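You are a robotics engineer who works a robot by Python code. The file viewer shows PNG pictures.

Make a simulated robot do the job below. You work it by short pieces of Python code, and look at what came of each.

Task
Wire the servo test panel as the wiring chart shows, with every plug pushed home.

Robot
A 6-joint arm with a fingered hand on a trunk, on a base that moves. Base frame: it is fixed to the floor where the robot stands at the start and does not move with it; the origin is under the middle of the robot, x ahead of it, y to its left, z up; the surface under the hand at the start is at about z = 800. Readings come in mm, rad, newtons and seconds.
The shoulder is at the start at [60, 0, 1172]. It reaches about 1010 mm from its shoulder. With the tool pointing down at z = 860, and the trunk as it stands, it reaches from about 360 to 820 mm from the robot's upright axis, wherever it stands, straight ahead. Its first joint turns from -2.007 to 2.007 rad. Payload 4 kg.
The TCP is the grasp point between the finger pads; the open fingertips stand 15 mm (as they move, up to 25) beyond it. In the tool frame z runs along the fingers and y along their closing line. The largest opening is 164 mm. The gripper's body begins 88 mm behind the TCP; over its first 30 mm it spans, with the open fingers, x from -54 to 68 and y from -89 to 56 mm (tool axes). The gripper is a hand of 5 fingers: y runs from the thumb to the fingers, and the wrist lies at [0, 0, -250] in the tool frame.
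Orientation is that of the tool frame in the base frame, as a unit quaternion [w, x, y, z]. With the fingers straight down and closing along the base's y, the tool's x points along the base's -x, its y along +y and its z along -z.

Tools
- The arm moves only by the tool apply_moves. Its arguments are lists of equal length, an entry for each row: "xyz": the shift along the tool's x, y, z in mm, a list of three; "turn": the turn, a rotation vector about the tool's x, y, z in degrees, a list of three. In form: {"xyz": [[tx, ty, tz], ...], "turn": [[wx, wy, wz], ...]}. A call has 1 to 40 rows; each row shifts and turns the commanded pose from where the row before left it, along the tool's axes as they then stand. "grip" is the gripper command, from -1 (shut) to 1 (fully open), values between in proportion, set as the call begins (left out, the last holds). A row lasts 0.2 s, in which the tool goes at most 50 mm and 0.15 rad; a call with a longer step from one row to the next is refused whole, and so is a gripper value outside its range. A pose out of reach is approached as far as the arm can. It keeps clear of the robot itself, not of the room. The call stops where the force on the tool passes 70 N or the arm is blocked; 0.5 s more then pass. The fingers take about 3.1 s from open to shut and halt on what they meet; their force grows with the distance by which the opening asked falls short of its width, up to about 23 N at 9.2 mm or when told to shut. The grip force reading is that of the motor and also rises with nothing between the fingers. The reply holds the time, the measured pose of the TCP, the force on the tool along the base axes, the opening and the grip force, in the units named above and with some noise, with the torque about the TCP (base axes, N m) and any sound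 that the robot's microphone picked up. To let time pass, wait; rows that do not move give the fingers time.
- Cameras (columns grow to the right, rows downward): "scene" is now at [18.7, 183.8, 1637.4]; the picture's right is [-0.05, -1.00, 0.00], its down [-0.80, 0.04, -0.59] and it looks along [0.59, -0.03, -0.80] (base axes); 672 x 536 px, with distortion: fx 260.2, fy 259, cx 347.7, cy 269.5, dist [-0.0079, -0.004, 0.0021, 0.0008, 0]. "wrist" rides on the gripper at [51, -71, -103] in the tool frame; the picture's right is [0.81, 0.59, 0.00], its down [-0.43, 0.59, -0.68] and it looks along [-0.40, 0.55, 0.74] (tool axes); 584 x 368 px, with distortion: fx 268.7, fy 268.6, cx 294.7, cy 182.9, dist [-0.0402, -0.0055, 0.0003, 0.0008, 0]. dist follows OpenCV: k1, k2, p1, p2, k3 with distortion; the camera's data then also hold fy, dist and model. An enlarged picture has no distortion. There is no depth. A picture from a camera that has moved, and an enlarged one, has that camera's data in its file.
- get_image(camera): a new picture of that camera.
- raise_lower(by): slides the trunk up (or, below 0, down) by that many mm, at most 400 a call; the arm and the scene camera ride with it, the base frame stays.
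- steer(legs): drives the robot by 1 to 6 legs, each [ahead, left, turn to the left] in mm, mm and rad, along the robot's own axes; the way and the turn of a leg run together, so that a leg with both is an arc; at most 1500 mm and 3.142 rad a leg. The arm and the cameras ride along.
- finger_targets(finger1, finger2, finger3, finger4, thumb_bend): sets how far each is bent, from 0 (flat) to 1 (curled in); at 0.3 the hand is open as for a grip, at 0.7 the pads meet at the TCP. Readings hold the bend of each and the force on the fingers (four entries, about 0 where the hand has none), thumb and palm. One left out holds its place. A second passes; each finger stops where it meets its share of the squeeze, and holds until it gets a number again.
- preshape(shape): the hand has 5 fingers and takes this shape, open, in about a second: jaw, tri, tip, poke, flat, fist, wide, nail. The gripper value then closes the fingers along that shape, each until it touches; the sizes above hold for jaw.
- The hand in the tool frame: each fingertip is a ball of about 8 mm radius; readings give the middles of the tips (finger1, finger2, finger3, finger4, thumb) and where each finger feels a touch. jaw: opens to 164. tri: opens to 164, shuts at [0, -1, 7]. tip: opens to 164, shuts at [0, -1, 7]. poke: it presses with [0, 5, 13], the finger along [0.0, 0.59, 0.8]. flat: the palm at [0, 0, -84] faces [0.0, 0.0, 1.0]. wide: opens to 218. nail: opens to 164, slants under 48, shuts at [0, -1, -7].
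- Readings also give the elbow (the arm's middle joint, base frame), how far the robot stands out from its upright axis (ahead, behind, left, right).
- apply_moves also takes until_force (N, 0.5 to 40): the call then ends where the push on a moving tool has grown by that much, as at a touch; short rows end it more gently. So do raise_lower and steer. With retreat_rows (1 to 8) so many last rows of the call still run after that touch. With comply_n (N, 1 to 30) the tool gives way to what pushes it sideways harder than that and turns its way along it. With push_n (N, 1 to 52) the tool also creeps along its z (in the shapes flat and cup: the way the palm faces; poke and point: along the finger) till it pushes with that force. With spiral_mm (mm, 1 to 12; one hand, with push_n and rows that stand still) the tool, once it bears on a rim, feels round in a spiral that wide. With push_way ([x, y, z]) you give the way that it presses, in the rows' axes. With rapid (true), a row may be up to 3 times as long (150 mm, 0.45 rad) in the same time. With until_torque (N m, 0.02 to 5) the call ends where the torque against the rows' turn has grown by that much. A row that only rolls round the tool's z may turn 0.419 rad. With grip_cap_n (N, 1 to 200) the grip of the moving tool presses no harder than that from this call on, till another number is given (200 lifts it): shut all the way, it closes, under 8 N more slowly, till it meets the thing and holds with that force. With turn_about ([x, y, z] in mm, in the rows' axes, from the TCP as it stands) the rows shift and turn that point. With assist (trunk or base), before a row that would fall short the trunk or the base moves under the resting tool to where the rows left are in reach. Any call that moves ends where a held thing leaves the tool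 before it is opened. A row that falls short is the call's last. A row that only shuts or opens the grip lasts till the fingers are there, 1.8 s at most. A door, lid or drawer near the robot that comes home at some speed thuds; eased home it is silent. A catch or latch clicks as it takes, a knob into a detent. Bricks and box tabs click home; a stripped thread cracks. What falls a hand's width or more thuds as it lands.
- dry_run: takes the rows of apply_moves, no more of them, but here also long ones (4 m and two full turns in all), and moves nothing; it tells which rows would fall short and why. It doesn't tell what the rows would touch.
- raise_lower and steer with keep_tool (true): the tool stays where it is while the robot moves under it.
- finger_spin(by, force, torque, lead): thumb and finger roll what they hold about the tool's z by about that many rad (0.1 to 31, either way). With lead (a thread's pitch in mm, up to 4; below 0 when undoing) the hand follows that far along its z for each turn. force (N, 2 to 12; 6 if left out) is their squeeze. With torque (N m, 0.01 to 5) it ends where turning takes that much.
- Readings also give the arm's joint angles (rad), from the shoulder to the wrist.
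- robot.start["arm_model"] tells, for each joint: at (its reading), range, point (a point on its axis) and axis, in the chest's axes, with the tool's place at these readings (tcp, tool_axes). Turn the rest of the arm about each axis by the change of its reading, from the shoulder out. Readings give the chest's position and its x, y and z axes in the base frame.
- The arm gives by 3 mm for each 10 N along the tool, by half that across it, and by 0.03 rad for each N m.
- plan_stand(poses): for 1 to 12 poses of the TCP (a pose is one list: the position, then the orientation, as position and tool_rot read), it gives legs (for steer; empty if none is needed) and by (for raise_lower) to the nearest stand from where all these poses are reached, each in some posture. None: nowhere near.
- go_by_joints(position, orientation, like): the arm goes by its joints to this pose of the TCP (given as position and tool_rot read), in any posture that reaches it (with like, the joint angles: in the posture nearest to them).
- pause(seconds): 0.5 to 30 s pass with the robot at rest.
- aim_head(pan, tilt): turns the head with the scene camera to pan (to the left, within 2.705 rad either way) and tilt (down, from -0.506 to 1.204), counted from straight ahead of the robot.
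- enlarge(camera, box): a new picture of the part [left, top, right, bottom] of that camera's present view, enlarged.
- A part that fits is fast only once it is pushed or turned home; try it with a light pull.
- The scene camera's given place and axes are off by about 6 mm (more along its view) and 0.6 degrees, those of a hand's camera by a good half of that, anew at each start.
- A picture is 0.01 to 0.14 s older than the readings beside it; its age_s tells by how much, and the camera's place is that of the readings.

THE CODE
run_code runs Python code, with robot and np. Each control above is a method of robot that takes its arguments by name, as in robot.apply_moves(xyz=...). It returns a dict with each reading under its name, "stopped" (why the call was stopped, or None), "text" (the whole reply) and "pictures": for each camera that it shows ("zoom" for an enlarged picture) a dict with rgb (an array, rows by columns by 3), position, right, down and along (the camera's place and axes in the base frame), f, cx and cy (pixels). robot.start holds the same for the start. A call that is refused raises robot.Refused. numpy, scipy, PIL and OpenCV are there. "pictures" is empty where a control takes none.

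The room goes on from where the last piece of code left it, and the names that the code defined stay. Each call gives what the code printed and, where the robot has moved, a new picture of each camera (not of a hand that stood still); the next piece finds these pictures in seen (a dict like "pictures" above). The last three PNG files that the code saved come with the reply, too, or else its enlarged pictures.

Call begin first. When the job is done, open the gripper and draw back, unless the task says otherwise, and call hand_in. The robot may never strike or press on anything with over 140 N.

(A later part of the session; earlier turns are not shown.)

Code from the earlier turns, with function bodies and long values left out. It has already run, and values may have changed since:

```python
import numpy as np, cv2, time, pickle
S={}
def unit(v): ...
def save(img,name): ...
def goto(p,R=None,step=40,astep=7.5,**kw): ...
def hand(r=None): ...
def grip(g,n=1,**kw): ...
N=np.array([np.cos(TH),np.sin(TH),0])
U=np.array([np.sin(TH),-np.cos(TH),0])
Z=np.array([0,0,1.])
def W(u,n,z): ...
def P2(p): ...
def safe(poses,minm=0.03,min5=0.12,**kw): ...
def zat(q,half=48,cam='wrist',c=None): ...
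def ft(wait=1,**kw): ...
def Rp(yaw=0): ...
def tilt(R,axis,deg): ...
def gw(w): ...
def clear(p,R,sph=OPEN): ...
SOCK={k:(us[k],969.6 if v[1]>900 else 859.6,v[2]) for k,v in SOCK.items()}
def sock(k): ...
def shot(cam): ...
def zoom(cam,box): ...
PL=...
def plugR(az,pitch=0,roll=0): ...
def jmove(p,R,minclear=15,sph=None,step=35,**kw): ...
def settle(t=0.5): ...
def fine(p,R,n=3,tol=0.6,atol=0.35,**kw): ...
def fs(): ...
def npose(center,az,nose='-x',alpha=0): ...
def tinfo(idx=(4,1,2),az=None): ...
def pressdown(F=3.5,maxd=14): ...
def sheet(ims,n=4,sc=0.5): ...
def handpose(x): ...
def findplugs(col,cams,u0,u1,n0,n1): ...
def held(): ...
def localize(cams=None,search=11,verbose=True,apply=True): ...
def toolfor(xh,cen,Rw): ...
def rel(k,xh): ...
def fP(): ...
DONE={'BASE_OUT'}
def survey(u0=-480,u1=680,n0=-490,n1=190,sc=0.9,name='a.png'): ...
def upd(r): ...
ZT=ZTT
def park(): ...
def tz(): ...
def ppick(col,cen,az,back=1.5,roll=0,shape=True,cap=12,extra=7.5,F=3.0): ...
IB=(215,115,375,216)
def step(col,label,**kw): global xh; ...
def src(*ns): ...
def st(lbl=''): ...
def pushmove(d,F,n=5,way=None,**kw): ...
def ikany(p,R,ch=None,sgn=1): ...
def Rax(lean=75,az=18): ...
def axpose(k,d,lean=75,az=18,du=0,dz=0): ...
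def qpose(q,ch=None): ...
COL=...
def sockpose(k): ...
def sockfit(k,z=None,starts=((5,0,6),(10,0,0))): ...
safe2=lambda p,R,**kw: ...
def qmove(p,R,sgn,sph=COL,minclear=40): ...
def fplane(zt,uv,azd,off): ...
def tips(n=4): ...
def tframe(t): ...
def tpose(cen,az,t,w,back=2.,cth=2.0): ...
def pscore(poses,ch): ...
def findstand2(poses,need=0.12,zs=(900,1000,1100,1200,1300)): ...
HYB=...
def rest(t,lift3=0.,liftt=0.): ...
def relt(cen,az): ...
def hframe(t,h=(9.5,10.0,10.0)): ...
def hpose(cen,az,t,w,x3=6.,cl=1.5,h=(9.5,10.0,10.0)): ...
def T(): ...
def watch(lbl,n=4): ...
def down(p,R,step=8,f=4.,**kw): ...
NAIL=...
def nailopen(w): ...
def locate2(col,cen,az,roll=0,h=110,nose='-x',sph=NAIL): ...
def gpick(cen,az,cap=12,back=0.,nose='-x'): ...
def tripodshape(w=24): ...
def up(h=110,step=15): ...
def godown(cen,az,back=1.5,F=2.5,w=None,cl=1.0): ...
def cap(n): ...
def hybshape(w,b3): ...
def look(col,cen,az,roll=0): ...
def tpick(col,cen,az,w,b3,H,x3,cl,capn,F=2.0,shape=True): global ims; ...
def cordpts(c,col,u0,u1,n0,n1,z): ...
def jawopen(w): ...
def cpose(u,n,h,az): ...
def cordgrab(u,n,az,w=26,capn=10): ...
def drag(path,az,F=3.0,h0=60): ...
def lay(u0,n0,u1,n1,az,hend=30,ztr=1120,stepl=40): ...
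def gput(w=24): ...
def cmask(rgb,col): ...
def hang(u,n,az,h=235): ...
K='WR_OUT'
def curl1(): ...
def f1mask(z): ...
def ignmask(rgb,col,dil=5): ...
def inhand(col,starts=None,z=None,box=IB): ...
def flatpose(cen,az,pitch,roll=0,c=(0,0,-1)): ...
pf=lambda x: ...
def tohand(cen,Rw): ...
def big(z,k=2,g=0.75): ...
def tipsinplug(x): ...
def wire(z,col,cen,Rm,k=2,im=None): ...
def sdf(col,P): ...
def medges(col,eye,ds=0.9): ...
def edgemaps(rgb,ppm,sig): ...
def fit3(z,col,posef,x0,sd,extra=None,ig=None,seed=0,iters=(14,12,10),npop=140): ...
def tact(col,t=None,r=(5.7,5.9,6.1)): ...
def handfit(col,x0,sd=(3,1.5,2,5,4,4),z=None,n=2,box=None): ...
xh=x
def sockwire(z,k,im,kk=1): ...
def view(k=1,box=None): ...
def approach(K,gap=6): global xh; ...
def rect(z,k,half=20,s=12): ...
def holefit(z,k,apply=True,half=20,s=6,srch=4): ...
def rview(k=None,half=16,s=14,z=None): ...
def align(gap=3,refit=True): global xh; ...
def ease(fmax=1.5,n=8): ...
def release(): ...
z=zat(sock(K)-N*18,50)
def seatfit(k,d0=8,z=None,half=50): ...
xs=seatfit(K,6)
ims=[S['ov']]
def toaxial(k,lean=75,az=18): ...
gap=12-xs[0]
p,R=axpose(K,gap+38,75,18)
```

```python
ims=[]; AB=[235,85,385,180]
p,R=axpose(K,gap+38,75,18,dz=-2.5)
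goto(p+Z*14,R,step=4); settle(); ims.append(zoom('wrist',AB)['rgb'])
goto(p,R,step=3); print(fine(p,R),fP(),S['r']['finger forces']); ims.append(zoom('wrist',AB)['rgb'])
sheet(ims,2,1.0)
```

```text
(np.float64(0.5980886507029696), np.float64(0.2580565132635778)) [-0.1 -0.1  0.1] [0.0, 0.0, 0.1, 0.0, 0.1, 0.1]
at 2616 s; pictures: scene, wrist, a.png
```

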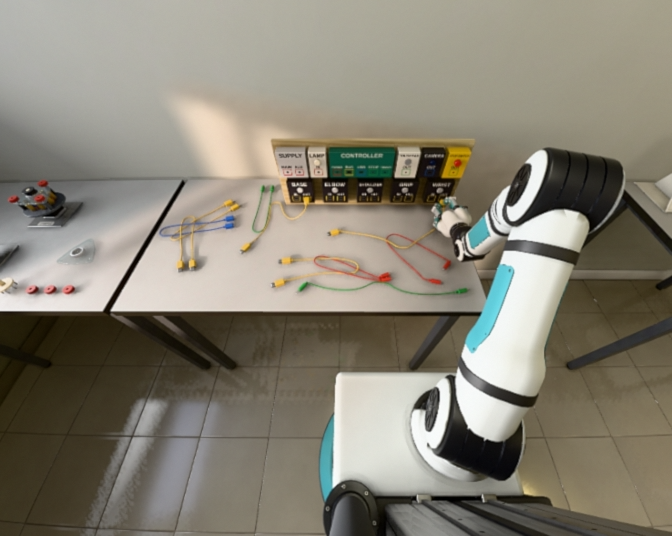

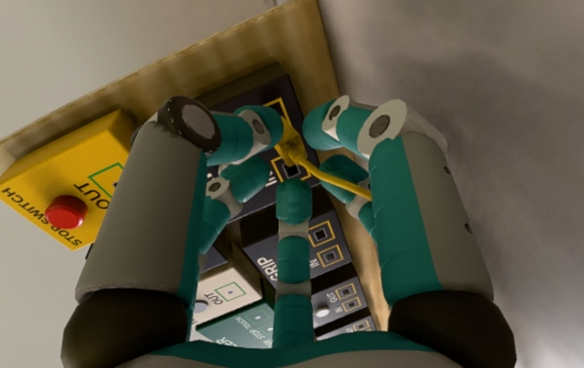

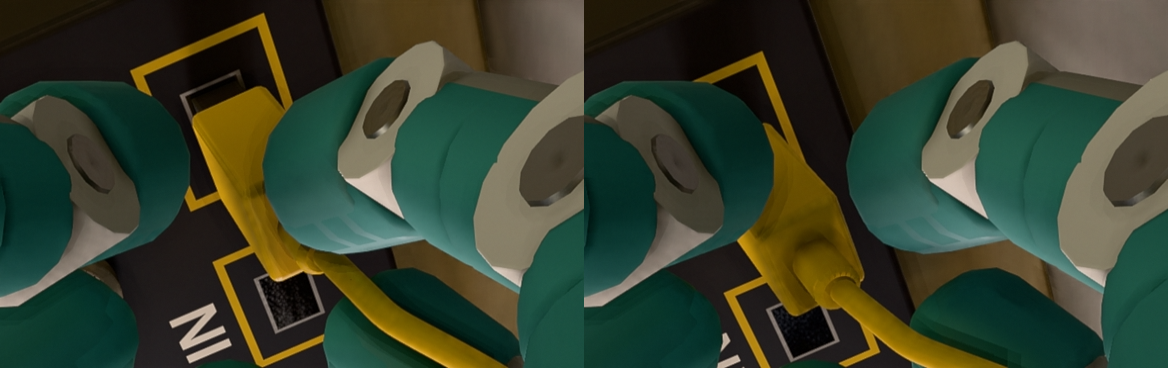

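```python
ims=[]
goto(S['p']+N*3.0+Z*1.0); settle()
grip(-1,8,grip_cap_n=5); settle(); hand(); print(S['r']['finger forces'],fP()); ims.append(zoom('wrist',AB)['rgb'])
def ax(): return (P2(S['p']+S['R'][:,2]*7)-[SOCK[K][0],-35,SOCK[K][1]]).round(1)
for F_ in (5,9,14):
    r=pushmove(Z*0,F_,8); settle(); print(F_,ax(),fP(),S['r']['finger forces'],S['r']['width'])
ims.append(zoom('wrist',AB)['rgb']); sheet(ims,2,1.0)
```

```text
jaw w 0.0 bend [0.69, 0.67, 0.68, 0.68, 0.7] tips [[9.5, -2.7, 6.8], [6.9, 10.6, 7.8], [-5.9, 10.2, 7.9], [-4.3, 0.0, 8.3], [-0.1, -7.1, 8.1]]
[0.1, 0.0, 0.0, 0.0, 0.1, 0.1] [ 1.   1.9 -4.9]
5 [  0.1 -45.4  -2. ] [ 0.5  1.5 -5.4] [2.8, 0.1, 0.0, 0.0, 0.0, 0.1] 0.0
9 [  0.1 -45.1  -1.9] [ 0.4  0.8 -7.9] [3.3, 0.0, 0.0, 0.0, 0.1, 0.0] 0.0
14 [  0.6 -45.1  -2.1] [ -0.1   1.1 -13.6] [4.0, 6.3, 0.0, 0.0, 0.1, 0.0] 0.0
at 2627 s; pictures: scene, wrist, a.png
```

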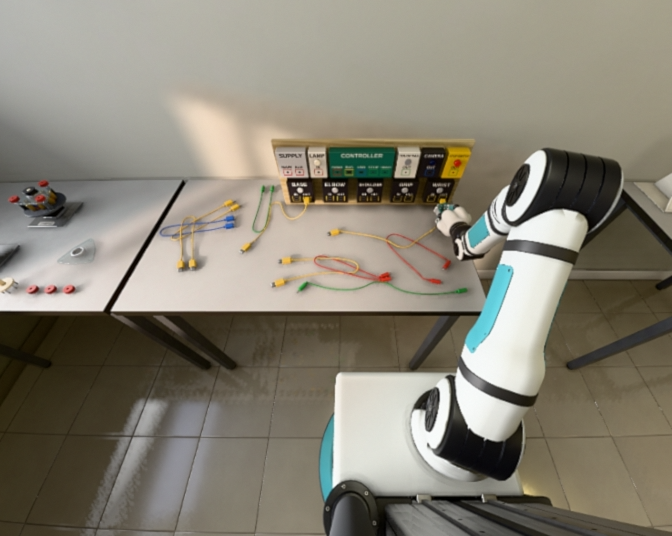

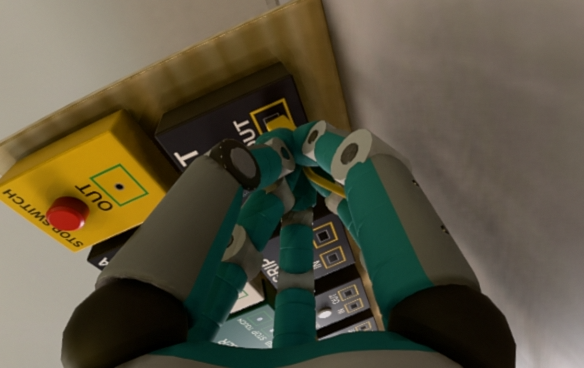

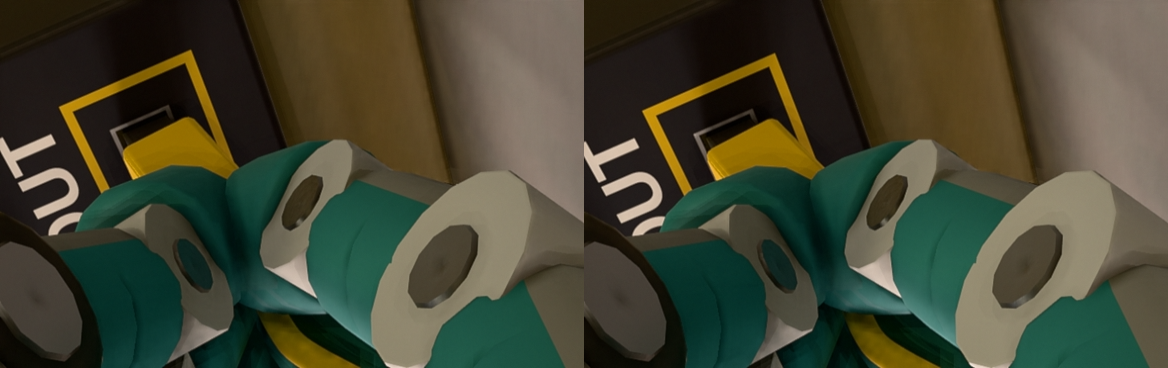

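```python
print(T(),S['r']['wrist_torque'])
c=shot('scene'); ims=[zat(sock(K)-N*20,30,'scene',c)['rgb']]
goto(S['p']-N*5,step=1); settle(); grip(gw(28),8,grip_cap_n=200); settle(); print(fP(),ax())
goto(S['p']+Z*9,step=2); settle(0.8); z=zoom('wrist',[245,85,365,161]); xs=seatfit(K,4,z); save(S['ov'],'a.png'); save(ims[0],'b.png')
```

```text
[[5.0, -1.1, 9.9], [3.4, 8.3, 9.7], None, None, None] [0.05, 0.01, -0.01]
[ 0.1 -0.1  0.1] [ -0.9 -44.6  -2.1]
hole apparent 0.9,-0.2 score 49,39 -> du 0.9 dn -0.1 dz -0.2
seat [ 2.3  0.3  3.4  0.3  0.1 -0.6] -18.8 of 12.0
at 2634 s; pictures: scene, wrist, a.png, b.png
```

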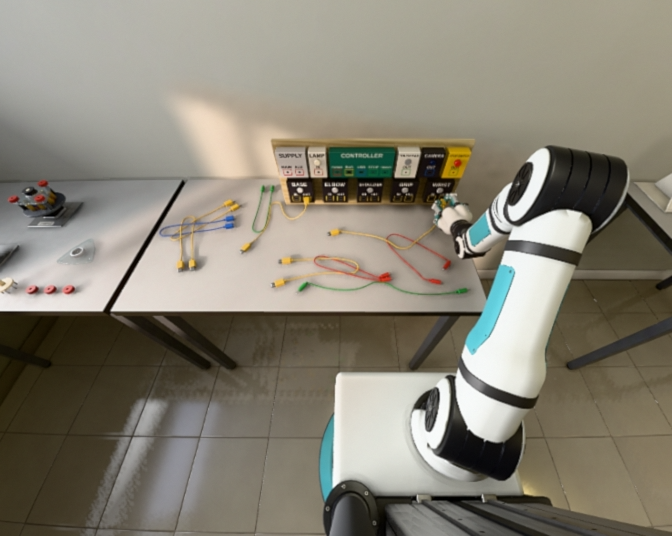

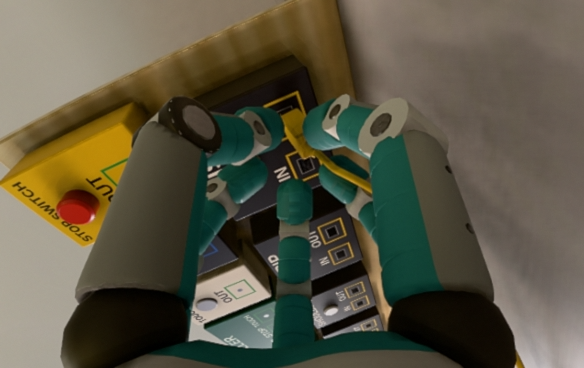

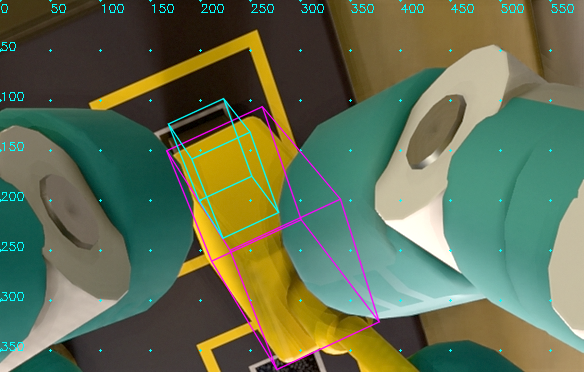

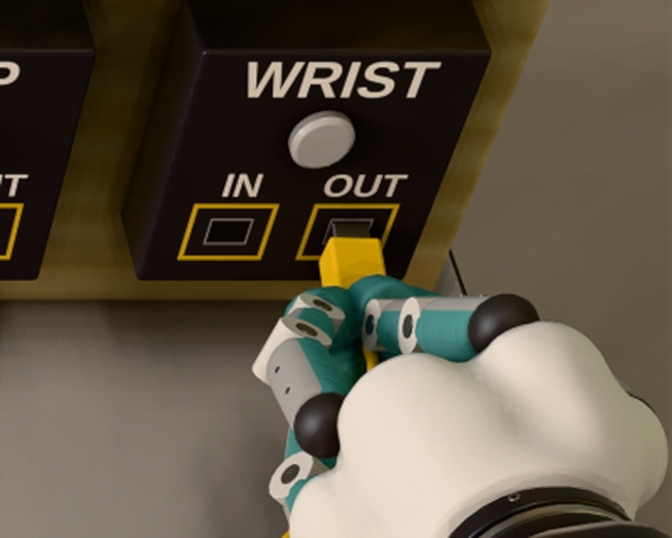

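```python
ims=[]; gap=9
p,R=axpose(K,gap+36,75,18,dz=-1.5); goto(p,R,step=2); settle()
p,R=axpose(K,gap+21,75,18,dz=-1.5); r=goto(p,R,step=2,until_force=1.5); print(r['stopped'],fine(p,R),fP(),S['r']['finger forces']); ims.append(zoom('wrist',AB)['rgb'])
grip(-1,8,grip_cap_n=10); settle(); hand(); print(ax(),S['r']['finger forces'],fP()); ims.append(zoom('wrist',AB)['rgb'])
sheet(ims,2,1.0)
```

```text
None (np.float64(0.8120126898312969), np.float64(0.3542530410943922)) [ 0.1  0.2 -0.1] [0.0, 0.0, 0.0, 0.0, 0.1, 0.0]
jaw w 9.9 bend [0.67, 0.67, 0.65, 0.67, 0.68] tips [[12.9, -3.6, 7.2], [9.0, 11.2, 6.6], [-10.2, 14.4, 8.6], [-13.5, -4.3, 7.0], [-0.6, -12.7, 7.4]]
[ -0.5 -30.2  -1.7] [6.8, 5.5, 7.6, 6.5, 7.8, 0.0] [0.5 0.6 0.7]
at 2645 s; pictures: scene, wrist, a.png
```

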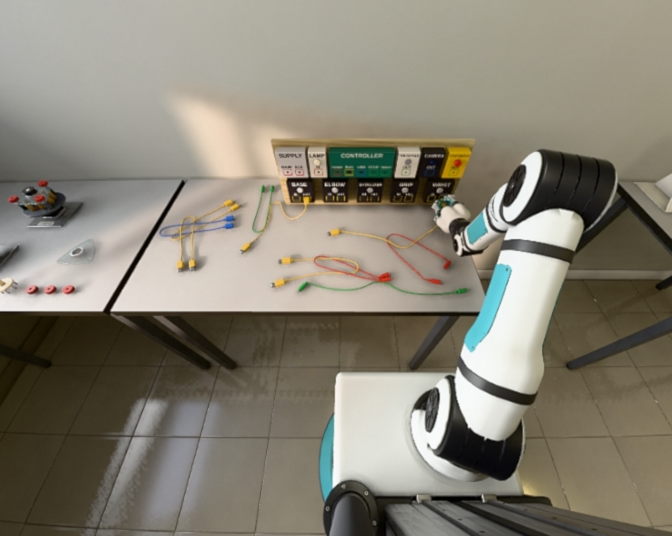

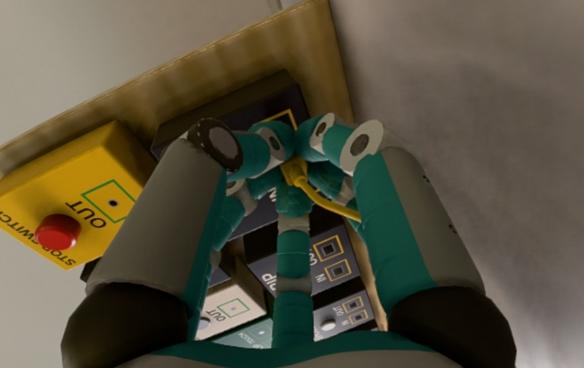

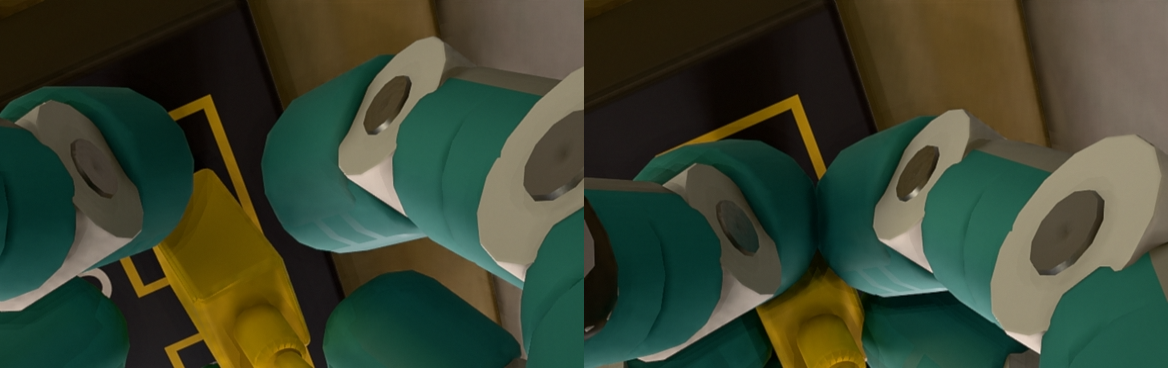

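```python
r=pushmove(Z*1.5+U*0.4,5,6); settle(); print(5,ax(),fP(),S['r']['finger forces'])
for F_ in (8,12,17):
    r=pushmove(Z*0,F_,8); settle(); print(F_,ax(),fP(),S['r']['finger forces'],S['r']['width'])
c=shot('scene'); save(zat(sock(K)-N*20,30,'scene',c)['rgb'],'a.png')
```

```text
5 [ -0.3 -28.   -0. ] [ 0.2  0.8 -4.1] [10.0, 9.0, 11.1, 9.6, 11.4, 0.0]
8 [  0.5 -27.4  -2. ] [-0.   1.3 -7.6] [10.1, 9.3, 11.4, 10.2, 11.9, 0.1] 10.3
HEARD 2651.9 snap
12 [ -0.3 -22.6   0.3] [-0.5  1.7 -8. ] [10.1, 9.8, 11.7, 10.5, 12.1, 0.0] 10.4
17 [  0.5 -20.9  -0.3] [  1.9   1.8 -17.7] [11.0, 11.0, 12.5, 11.7, 14.3, 0.2] 10.4
at 2654 s; pictures: scene, wrist, a.png
```

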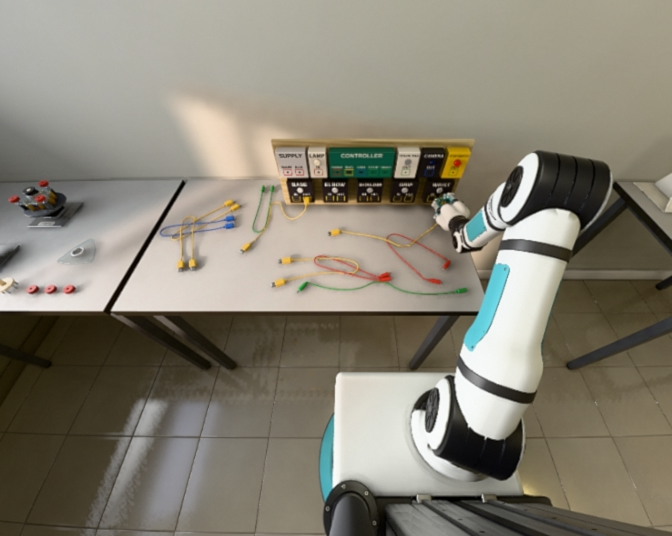

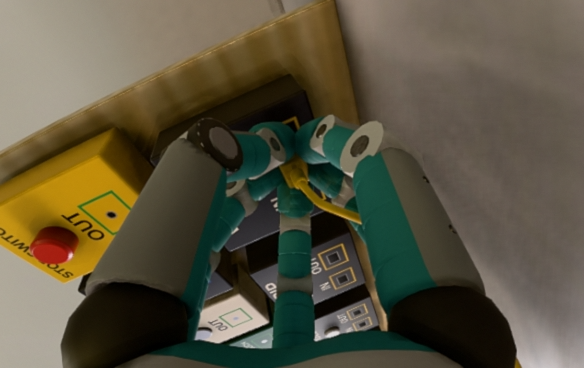

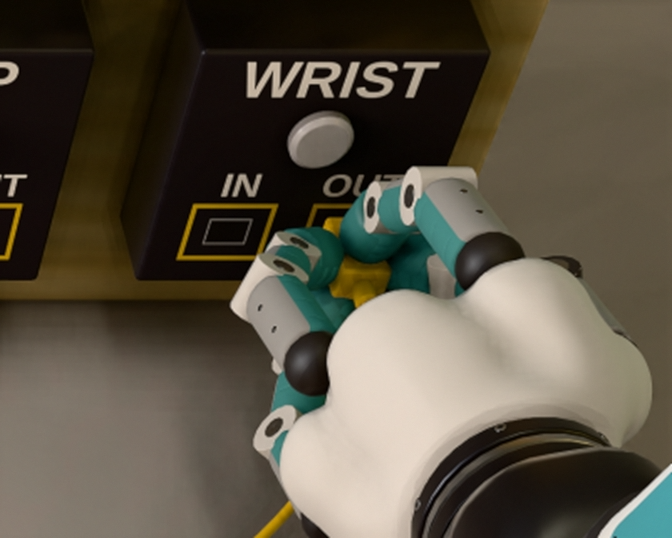

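```python
ease(1.5,10); a0=ax()
for i in range(4):
    goto(S['p']-N*0.8); settle(0.6); print(ax(),fP())
    if fP()[2]>2.5: break
r=pushmove(Z*0,12,8); settle(); print(ax(),fP()); ease(1.5,10)
def axrelease(w=22):
    grip(gw(w),8,grip_cap_n=200); settle(); print('open',S['r']['finger forces'],fP())
    for k in range(3):
        p1=S['p']-N*(46+ax()[1]); r=goto(p1,step=3,until_force=3)
        if not r['stopped']: break
        print(r['stopped'],fP())
    grip(gw(30),5); up(55,6); goto(S['p']-N*15,step=8); settle(0.8)
axrelease(); xs=seatfit(K,11); save(S['ov'],'a.png')
c=shot('scene'); save(zat(sock(K)-N*20,30,'scene',c)['rgb'],'b.png')
```

```text
eased [-0.4 -0.7 -0.1] [8.3, 8.1, 8.6, 6.4, 8.1, 0.0]
[  1.2 -21.    0.1] [ 0.1 -0.3 -0.1]
[  0.8 -21.3  -0.6] [ 0.1 -0.3  2.4]
[  0.6 -21.5  -0.6] [ 0.6 -0.3  5.3]
[  1.8 -21.4  -0. ] [  0.1   0.8 -11.2]
eased [ 0.6 -1.4 -1.1] [8.6, 8.8, 8.6, 6.9, 9.2, 0.2]
open [0.0, 0.1, 0.0, 0.0, 0.0, 0.0] [ 0.1 -0.  -0.3]
hole apparent 0.4,1.5 score 44,44 -> du -0.5 dn 1.8 dz 0.9
seat [10.2  0.7 -2.4 -0.6  0.2  1.1] -18.0 of 12.0
at 2686 s; pictures: scene, wrist, a.png, b.png
```

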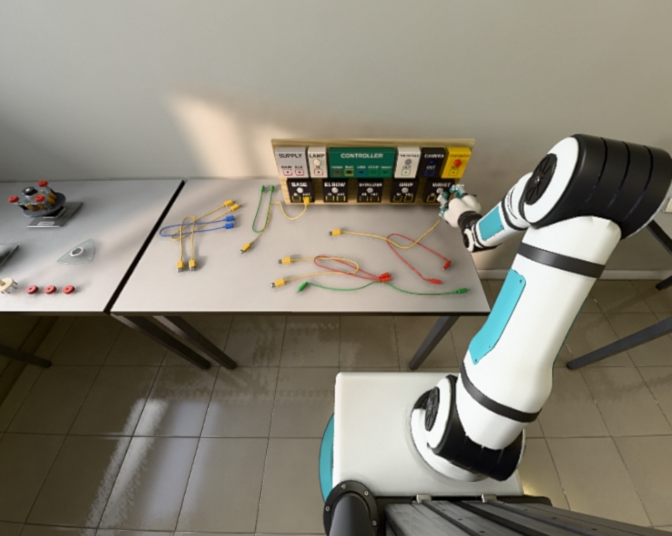

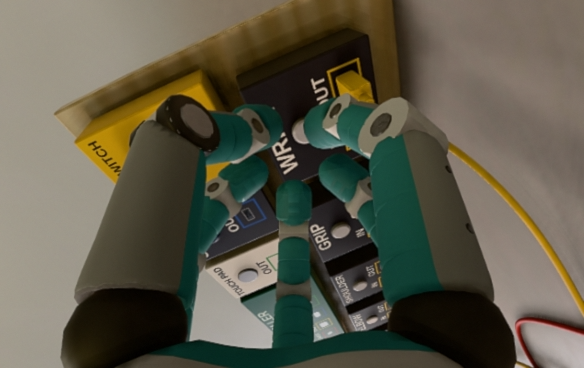

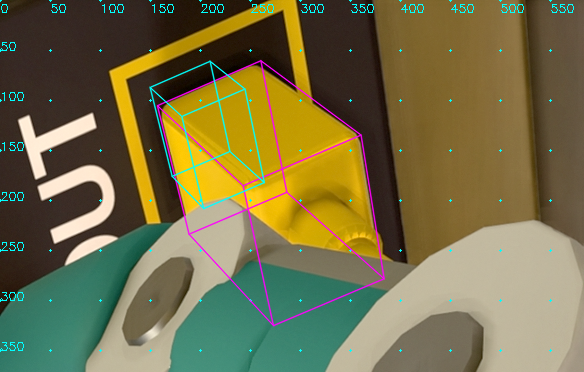

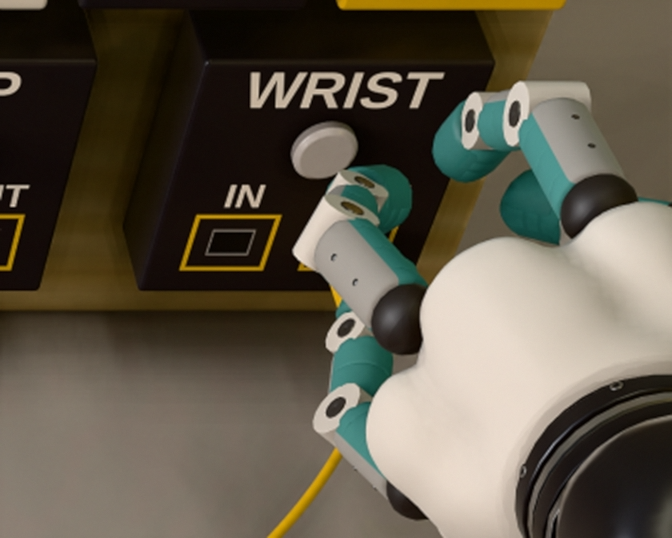

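```python
DONE.add('WR_OUT')
def fromaxial(u=None,lean=18):
    q=P2(S['p']); u=q[0] if u is None else u
    goto(W(q[0],-165,max(q[2],960)),step=15); settle()
    qmove(W(u,-240,max(975,q[2])),tilt(Rp(0),U,lean),1,minclear=25); settle()
fromaxial(500); nailopen(24.5)
p,R=npose(W(230,-230,ZT+170),-40); jmove(p,R,sph=NAIL); settle(0.8); localize()
c=shot('scene'); save(zat(sock('WR_OUT')-N*15,22,'scene',c)['rgb'],'b.png')
w=shot('wrist'); print(findplugs('y',[w],80,330,-260,-90)); save(zat(W(185,-165,ZT+6),60,c=w)['rgb'],'a.png')
```

```text
loc ['BUS', 'PAD', 'SH_IN', 'GRIP_OUT'] du,dn,dz,dth [-0.577 -1.577  1.302 -0.001] sd [0.21 0.47 0.27] res 1.1
[(198.3, -156.8, 93.0, 15.0)]
at 2703 s; pictures: scene, wrist, b.png, a.png
```

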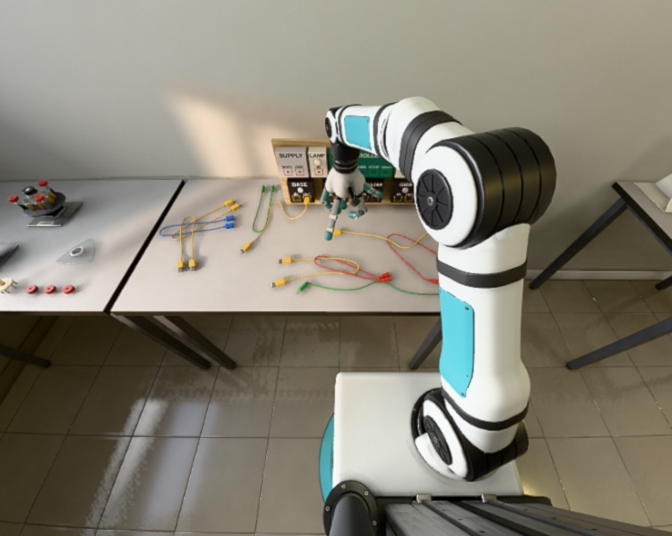

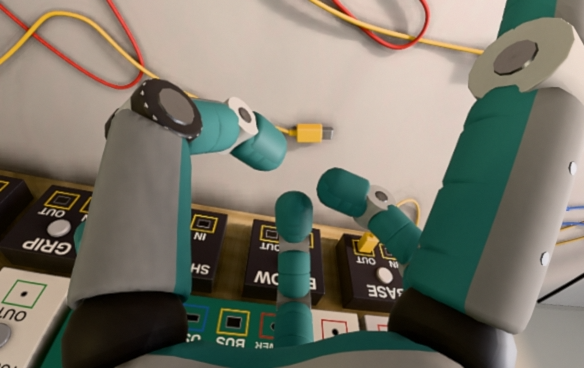

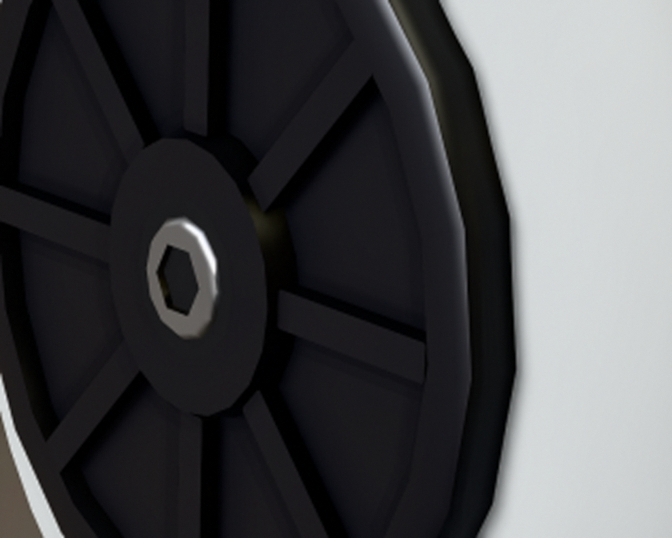

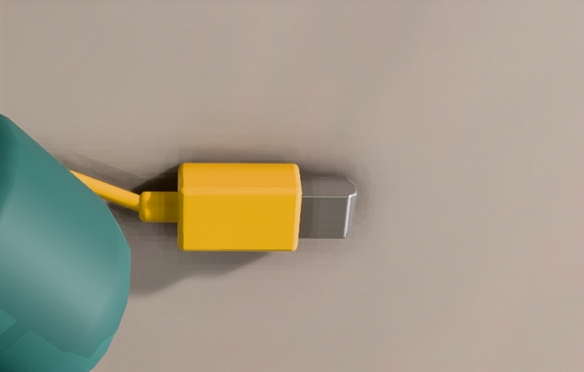

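```python
def restage(col,cen,az,u,n,az2,nose='-x',roll=0,lift=45):
    if S['r']['shape']!='nail': nailopen(PL[col]['W']+7.7)
    cen,az=locate2(col,cen,az,roll,nose=nose); im=S['ov']
    if not gpick(cen,az,cap=16,nose=nose): raise Exception('not held')
    up(lift-24,8); p,R=npose(W(u,n,ZT+lift),az2,nose); jmove(p,R,sph=NAIL,step=12); settle()
    safe([(p-Z*(lift-26),R)]); gput(PL[col]['W']+9); return im
im=restage('y',W(198,-157,ZT+6.5),93,300,-180,20,nose='+x')
p,R=npose(W(300,-190,ZT+140),10); jmove(p,R,sph=NAIL); settle(0.8)
print(findplugs('y',[shot('wrist')],220,380,-260,-100)); save(im,'a.png')
```

```text
table pose [ 196.5 -157.2  103.7] 7.7
[0.  0.1 0.1] 4:[0.1, -19.9, -7.1] z807.8 f0.6 d[0.2, -0.6, 7.5] | 1:[11.6, 15.5, -8.0] z808.7 f0.8 d[0.9, -0.1, 8.0] | 2:[-11.7, 16.8, -6.8] z807.6 f0.6 d[0.0, -1.1, 6.7]
4:[-0.3, -14.9, -7.9] z833.5 f15.0 d[-0.2, 5.3, 2.1] | 1:[6.9, 12.7, -8.0] z833.6 f8.5 d[0.3, -6.4, 4.4] | 2:[-6.8, 12.5, -7.8] z833.4 f8.0 d[0.1, -5.0, 0.7]
put at 11.1 [-0.1  1.6 -0.4]
Traceback (most recent call last):
  File "code208", line 8, in <module>
    p,R=npose(W(300,-190,ZT+140),10); jmove(p,R,sph=NAIL); settle(0.8)
                                      ~~~~~^^^^^^^^^^^^^^
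  File "code45", line 24, in jmove
    if cl<minclear: raise Exception(f'clearance {cl}')
                    ^^^^^^^^^^^^^^^^^^^^^^^^^^^^^^^^^^
Exception: clearance 12.597935430444679
at 2731 s; pictures: scene, wrist, 3019_zoom.png
```

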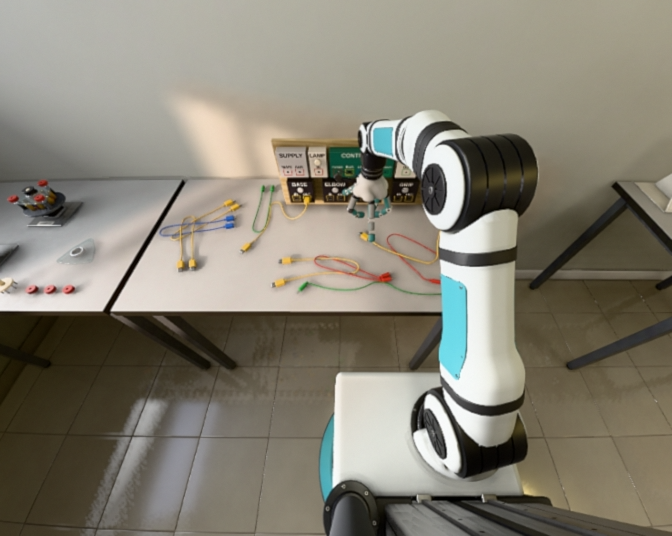

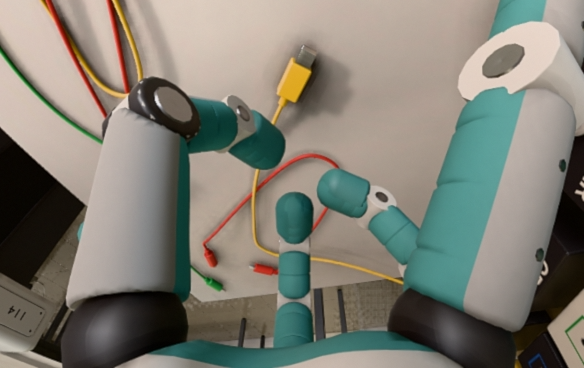

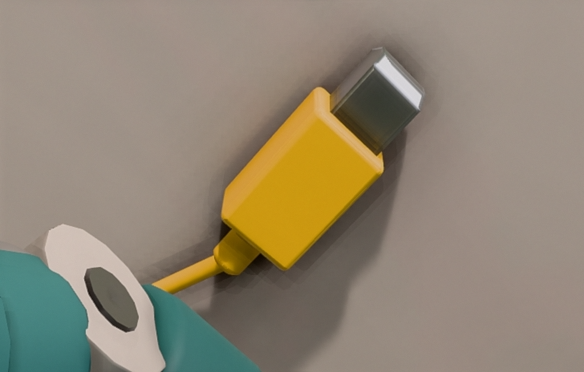

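```python
L=findplugs('y',[shot('wrist')],220,380,-260,-100); print(L)
def pickbox(col,cen,az,back=6.,shape=True,b3=0.655,p2=28):
    global xh,ims
    ims=[]; S['holding']=True
    if shape:
        if S['p'][2]<ZT+105: up(ZT+115-S['p'][2])
        tripodshape(PL[col]['W']+7.5); curl1()
    cen,az=locate2(col,cen,az,sph=HYB); S['last']=(cen,az); ims.append(S['ov'])
    godown(cen,az,back=back,F=2.0); cap(12)
    ft(thumb_bend=1.0,finger2=1.0,finger3=1.0,wait=0.5); up(14,4); print('lifted',tinfo())
    if S['r']['finger forces'][4]<0.5: print('not held'); return False
    for i in range(3):
        ft(thumb_bend=1.0,wait=0.5); print('thumb',tinfo())
        if S['r']['finger forces'][4]>6.3 or not held(): break
    if not held(): return False
    ft(finger3=b3,wait=0.5); print('f3',tinfo()); ims.append(zoom('wrist',IB)['rgb'])
    c0=S['p']+S['R']@np.array([0,0,-1.]); c0[2]=ZT+6.5
    for pt in (18,p2):
        if not held(): return False
        p,R=flatpose(c0,az,pt,3); safe([(p+Z*9,R)],astep=4); settle(); pressdown(3.0)
        ft(finger3=b3,wait=0.5); print(pt,relt(c0,az),fP(),S['r']['finger forces'])
    up(22,4); print('up',tinfo())
    if not held(): return False
    t=np.array(S['r']['fingertips']); yaw=np.degrees(np.arctan2(t[2][1]-t[1][1],24))
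    xh,c=handfit(col,[-(back-1.2)*0.88,(t[4][1]+t[2][1])/2,1+(back-1.2)*0.47,-2,p2,2],sd=(3,1.5,2.2,6,4,4)); ims.append(S['ov'])
    print('xh',xh.round(1),round(c,1),[a[0].round(1).tolist() for a in S['alts'][1:]],tipsinplug(xh)); return True
ok=pickbox('y',W(L[0][0],L[0][1],ZT+6.5),L[0][2]); sheet(ims,3,0.7)
```

```text
[(299.1, -178.6, 48.0, 20.7)]
table pose [ 299.4 -178.4   47.8] 16.6
down [[-7.9, -16.9, 7.3], [-19.4, 20.4, 8.8], [4.8, 19.8, 8.7]] [-0.9  4.4  0.2] [0.1, 1.3, 2.2, 0.0, 1.1, 0.0]
lifted 4:[0.5, -17.1, -3.9] z816.0 f1.8 d[-0.6, 6.7, 0.3] | 1:[9.2, 13.1, -5.1] z817.2 f1.3 d[-3.3, -6.0, 0.2] | 2:[-8.1, 12.9, -5.9] z818.0 f0.7 d[-0.6, -7.1, 0.4]
thumb 4:[0.4, -14.4, -1.0] z813.1 f4.8 d[-0.7, 4.6, -0.3] | 1:[9.4, 14.4, -4.8] z816.9 f2.0 d[-2.8, -6.4, 1.2] | 2:[-8.9, 13.9, -3.9] z816.0 f2.6 d[0.2, -5.9, 6.3]
thumb 4:[0.0, -12.7, 0.9] z811.2 f4.6 d[-1.6, 4.1, -0.1] | 1:[8.7, 12.8, -5.5] z817.6 f1.7 d[-2.6, -4.6, 4.4] | 2:[-9.0, 14.8, -4.4] z816.5 f3.0 d[-0.2, -5.4, 6.3]
thumb 4:[0.2, -10.7, 1.0] z811.0 f7.9 d[-0.8, 5.7, 0.9] | 1:[9.3, 14.3, -3.7] z815.7 f4.2 d[-2.5, -4.2, 4.2] | 2:[-9.3, 17.2, -3.4] z815.4 f4.5 d[-0.2, -6.6, 5.7]
f3 4:[0.1, -9.2, 1.1] z810.9 f6.2 d[-1.1, 5.1, 0.4] | 1:[9.9, 15.7, -4.7] z816.7 f6.0 d[-1.5, -4.1, 6.1] | 2:[-12.9, 17.6, -0.6] z812.6 f2.0 d[1.5, -6.7, 2.5]
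18 [[1.6, -10.1, 9.8], [-9.1, 14.7, 10.6], [12.7, 18.3, 10.2]] [-0.5  4.6  1.6] [0.0, 5.5, 4.7, 0.1, 7.0, 0.1]
Traceback (most recent call last):
  File "code209", line 27, in <module>
    ok=pickbox('y',W(L[0][0],L[0][1],ZT+6.5),L[0][2]); sheet(ims,3,0.7)
  File "code209", line 20, in pickbox
    p,R=flatpose(c0,az,pt,3); safe([(p+Z*9,R)],astep=4); settle(); pressdown(3.0)
                              ~~~~^^^^^^^^^^^^^^^^^^^^^
  File "code19", line 3, in safe
    if m<minm or m5<min5: raise Exception(f'path bad: margin {m} j5 {m5} q {q}')
                          ^^^^^^^^^^^^^^^^^^^^^^^^^^^^^^^^^^^^^^^^^^^^^^^^^^^^^^
Exception: path bad: margin 0.01 j5 0.42 q [-0.093  0.5    0.     1.925  0.766  0.421 -2.988]
at 2793 s; pictures: scene, wrist, 3065_zoom.png, 3106_zoom.png
```

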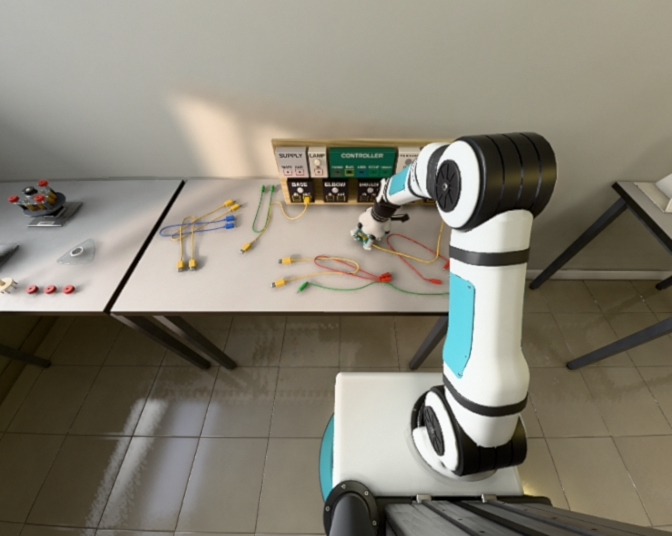

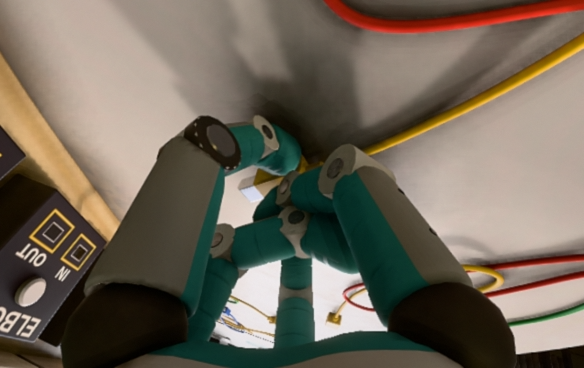

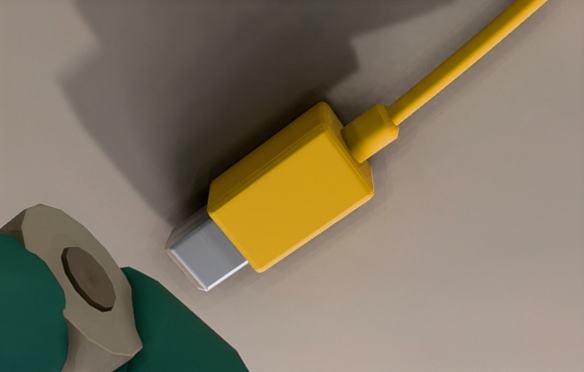

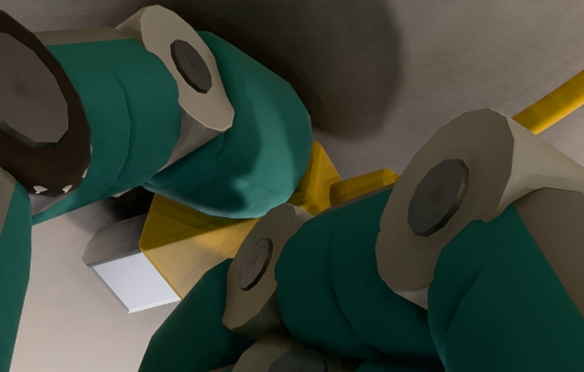

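```python
def pivot(col,az,pts,back,b3=0.655):
    global xh
    c0=S['p']+S['R']@np.array([0,0,-1.]); c0[2]=ZT+6.5
    for pt in pts:
        if not held(): return False
        p,R=flatpose(c0,az,pt,3); up(6,3); safe([(p+Z*10,R)],astep=4); settle(); pressdown(3.0)
        ft(finger3=b3,wait=0.5); print(pt,relt(c0,az),fP(),S['r']['finger forces'])
    up(22,4); print('up',tinfo())
    if not held(): return False
    t=np.array(S['r']['fingertips'])
    xh,c=handfit(col,[-(back-1.2)*0.88,(t[4][1]+t[2][1])/2,1+(back-1.2)*0.47,-2,pts[-1],2],sd=(3,1.5,2.2,6,4,4)); ims.append(S['ov'])
    print('xh',xh.round(1),round(c,1),[a[0].round(1).tolist() for a in S['alts'][1:]],tipsinplug(xh)); return True
def pickbox(col,cen,az,back=6.,shape=True,b3=0.655,p2=28,paz=None,roll=0):
    global xh,ims
    ims=[]; S['holding']=True
    if shape:
        if S['p'][2]<ZT+105: up(ZT+115-S['p'][2])
        tripodshape(PL[col]['W']+7.5); curl1()
    cen,az=locate2(col,cen,az,sph=HYB); S['last']=(cen,az); ims.append(S['ov'])
    godown(cen,az,back=back,F=2.0); cap(12)
    ft(thumb_bend=1.0,finger2=1.0,finger3=1.0,wait=0.5); up(14,4); print('lifted',tinfo())
    if S['r']['finger forces'][4]<0.5: print('not held'); return False
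    for i in range(3):
        ft(thumb_bend=1.0,wait=0.5); print('thumb',S['r']['finger forces'],S['r']['fingertips'][4])
        if S['r']['finger forces'][4]>6.3 or not held(): break
    if not held(): return False
    ft(finger3=b3,wait=0.5); print('f3',tinfo())
    az=(az+180)%360-180
    return pivot(col,np.clip(az,-75,10) if paz is None else paz,(18,p2),back,b3)
ims=[]; ok=pivot('y',10,(28,),6); save(wire(S['zin'],'y',*handpose(xh)),'a.png')
```

```text
28 [[-0.3, -8.4, 11.4], [-10.5, 16.5, 11.7], [14.2, 16.5, 10.9]] [0.4 7.6 0.3] [0.0, 5.3, 10.0, 0.1, 6.4, 0.1]
up 4:[-0.4, -7.5, -0.4] z831.1 f5.1 d[-0.4, 5.7, 1.5] | 1:[10.6, 15.9, -3.3] z827.4 f5.2 d[-5.7, -1.9, 5.5] | 2:[-7.8, 18.5, 8.3] z825.6 f0.9 d[-0.7, -5.8, -1.1]
xh [ -8.9   4.7   5.6  -6.6  12.2 -12.6] -19.2 [[-8.7, 4.8, 5.0, -7.5, 13.0, -12.5]] [[-8.2, -13.7, 1.4], [-22.1, 7.7, 6.2], [-2.1, 14.0, -0.1]]
at 2807 s; pictures: scene, wrist, a.png
```

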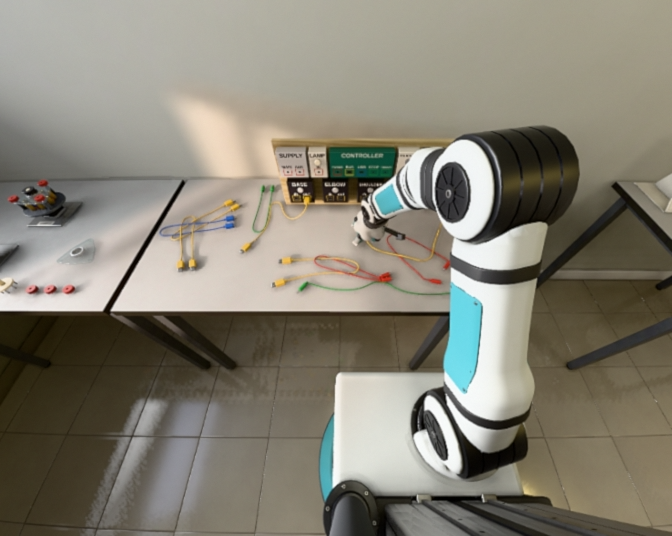

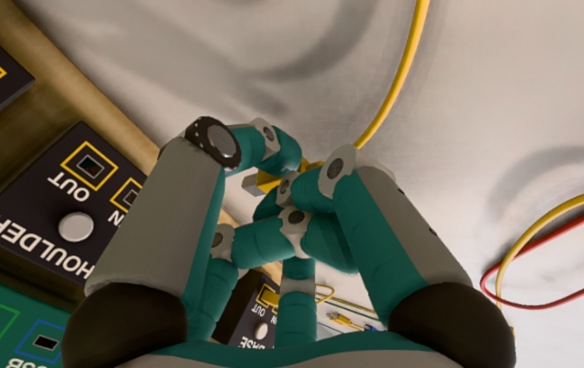

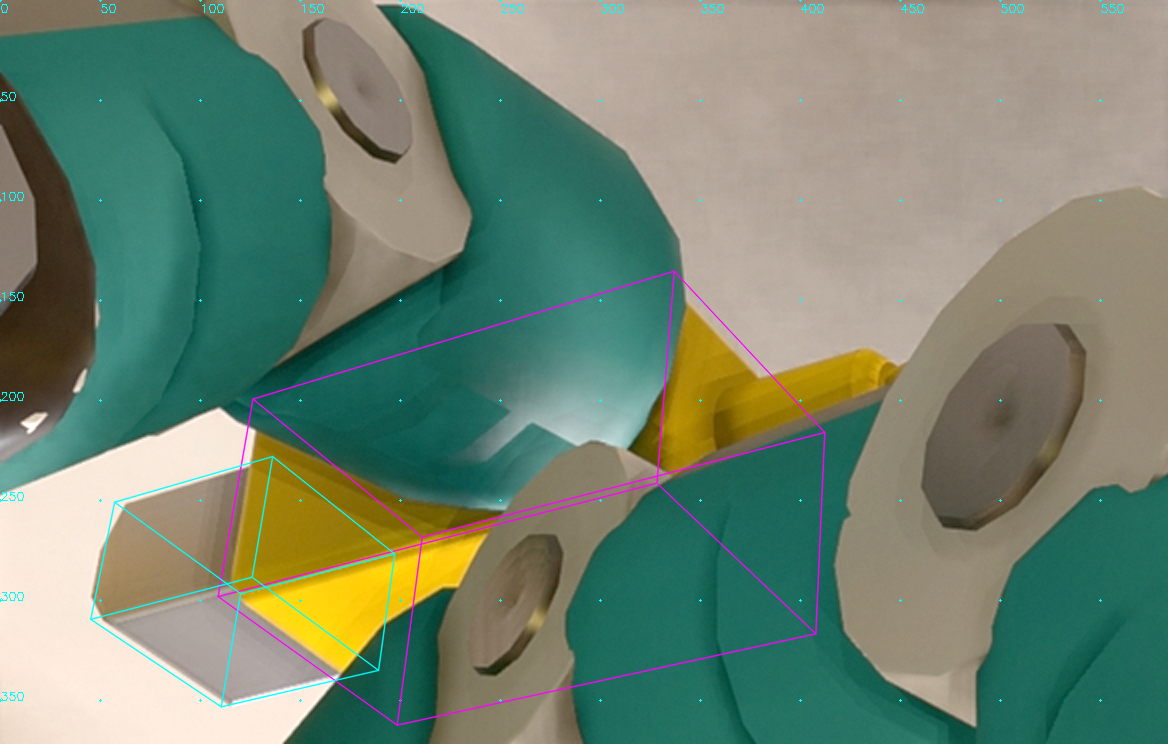

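```python
def laydown(col,u,n,az):
    p,R=toolfor(xh,W(u,n,ZT+PL[col]['H']/2),plugR(az)); safe([(p+Z*14,R)],step=8,astep=4)
    goto(p-Z*4,R,step=2,until_force=1.5); settle()
    ft(thumb_bend=0.56,wait=0.5); goto(S['p']+plugR(az)[:,1]*3); up(115)
laydown('y',315,-175,0)
tripodshape(24.3); curl1()
p,R=npose(W(315,-180,ZT+115),0); jmove(p,R,sph=HYB); settle(0.8)
L=findplugs('y',[shot('wrist')],240,390,-250,-100); print(L)
ok=pickbox('y',W(L[0][0],L[0][1],ZT+6.5),L[0][2],back=3.5,shape=False); sheet(ims,2,1.0)
```

```text
[(317.5, -171.6, 33.0, 22.0)]
table pose [ 316.6 -171.    33.3] 15.9
down [[-2.0, -19.5, 9.1], [-14.2, 16.7, 8.5], [9.5, 16.9, 8.1]] [-0.3  4.3  0. ] [0.1, 0.4, 2.0, 0.0, 2.1, 0.1]
lifted 4:[-0.2, -17.0, -4.5] z818.1 f3.0 d[0.8, 5.6, 0.4] | 1:[9.7, 13.0, -9.1] z822.7 f2.4 d[0.3, -7.3, 7.4] | 2:[-9.1, 12.2, -5.1] z818.7 f1.1 d[0.4, -6.0, 0.8]
thumb [0.0, 2.4, 2.5, 0.1, 4.5, 0.0] [0.2, -15.8, -0.3]
thumb [0.0, 5.0, 5.1, 0.0, 9.5, 0.0] [-0.1, -12.9, 2.1]
f3 4:[0.2, -9.8, 1.7] z811.8 f8.0 d[-0.6, 5.5, -2.2] | 1:[11.0, 18.1, -7.9] z821.4 f6.6 d[-1.0, -5.0, 5.9] | 2:[-14.4, 18.8, 1.6] z811.9 f1.9 d[-0.4, -6.2, 1.4]
18 [[-0.1, -8.4, 11.2], [-13.3, 19.6, 14.7], [11.3, 19.6, 11.1]] [-0.6  5.6 -1.6] [0.0, 4.9, 8.8, 0.0, 8.0, 0.0]
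28 [[-0.4, -6.6, 11.1], [-12.5, 19.0, 12.1], [16.1, 18.7, 11.7]] [ 1.   3.8 -1.1] [0.0, 5.9, 7.1, 0.1, 10.0, 0.0]
up 4:[0.2, -6.6, 0.2] z831.3 f8.8 d[-0.7, 6.6, 0.9] | 1:[11.4, 20.1, -7.5] z831.4 f6.5 d[-4.9, -2.4, 8.3] | 2:[-14.3, 19.0, 8.1] z829.7 f2.9 d[0.9, -5.4, -0.7]
xh [-5.7  6.3  3.3 -8.9 17.  -6.9] -8.7 [[-5.7, 6.2, 3.2, -8.9, 17.0, -6.7]] [[-4.6, -13.7, 0.2], [-21.4, 10.4, 6.0], [7.6, 14.1, -1.0]]
at 2888 s; pictures: scene, wrist, a.png
```

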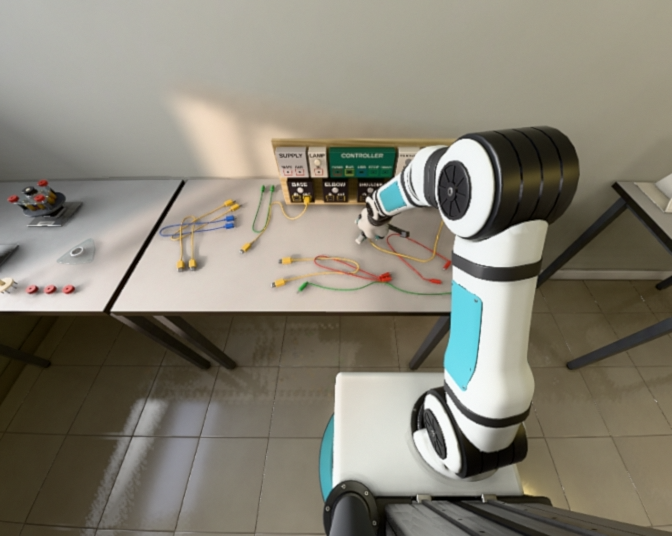

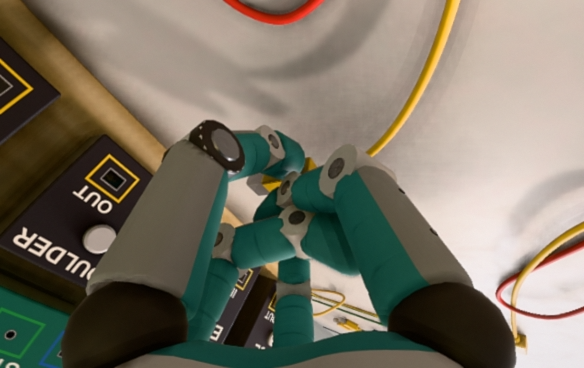

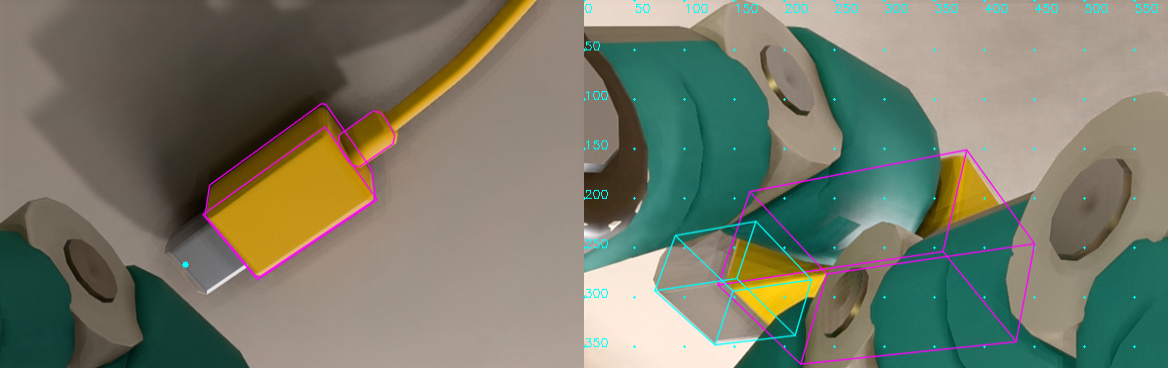

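```python
laydown('y',320,-175,0)
t=hybshape(21.5,0.645); hand()
p,R=npose(W(320,-180,ZT+115),0); jmove(p,R,sph=HYB); settle(0.8)
L=findplugs('y',[shot('wrist')],240,390,-250,-100); print(L)
p,R=hpose(W(L[0][0],L[0][1],ZT+6.5),L[0][2],t,16.8,h=(10,9.3,9.5)); print(ikany(p,R),ikany(p+Z*65,R))
```

```text
fingers w 18.2 bend [0.89, 0.71, 0.64, 1.0, 0.61] tips [[-15.1, 5.0, -25.8], [11.0, 15.9, -7.7], [-12.6, 15.2, 6.0], [20.3, 6.4, -50.5], [-0.5, -19.0, -7.7]]
[(323.8, -169.2, 30.0, 21.9)]
[-0.022  0.536  0.     1.92   0.983  0.457 -2.91 ] [-0.022  0.414  0.     1.907  0.791  0.542 -2.692]
at 2921 s; pictures: scene, wrist
```

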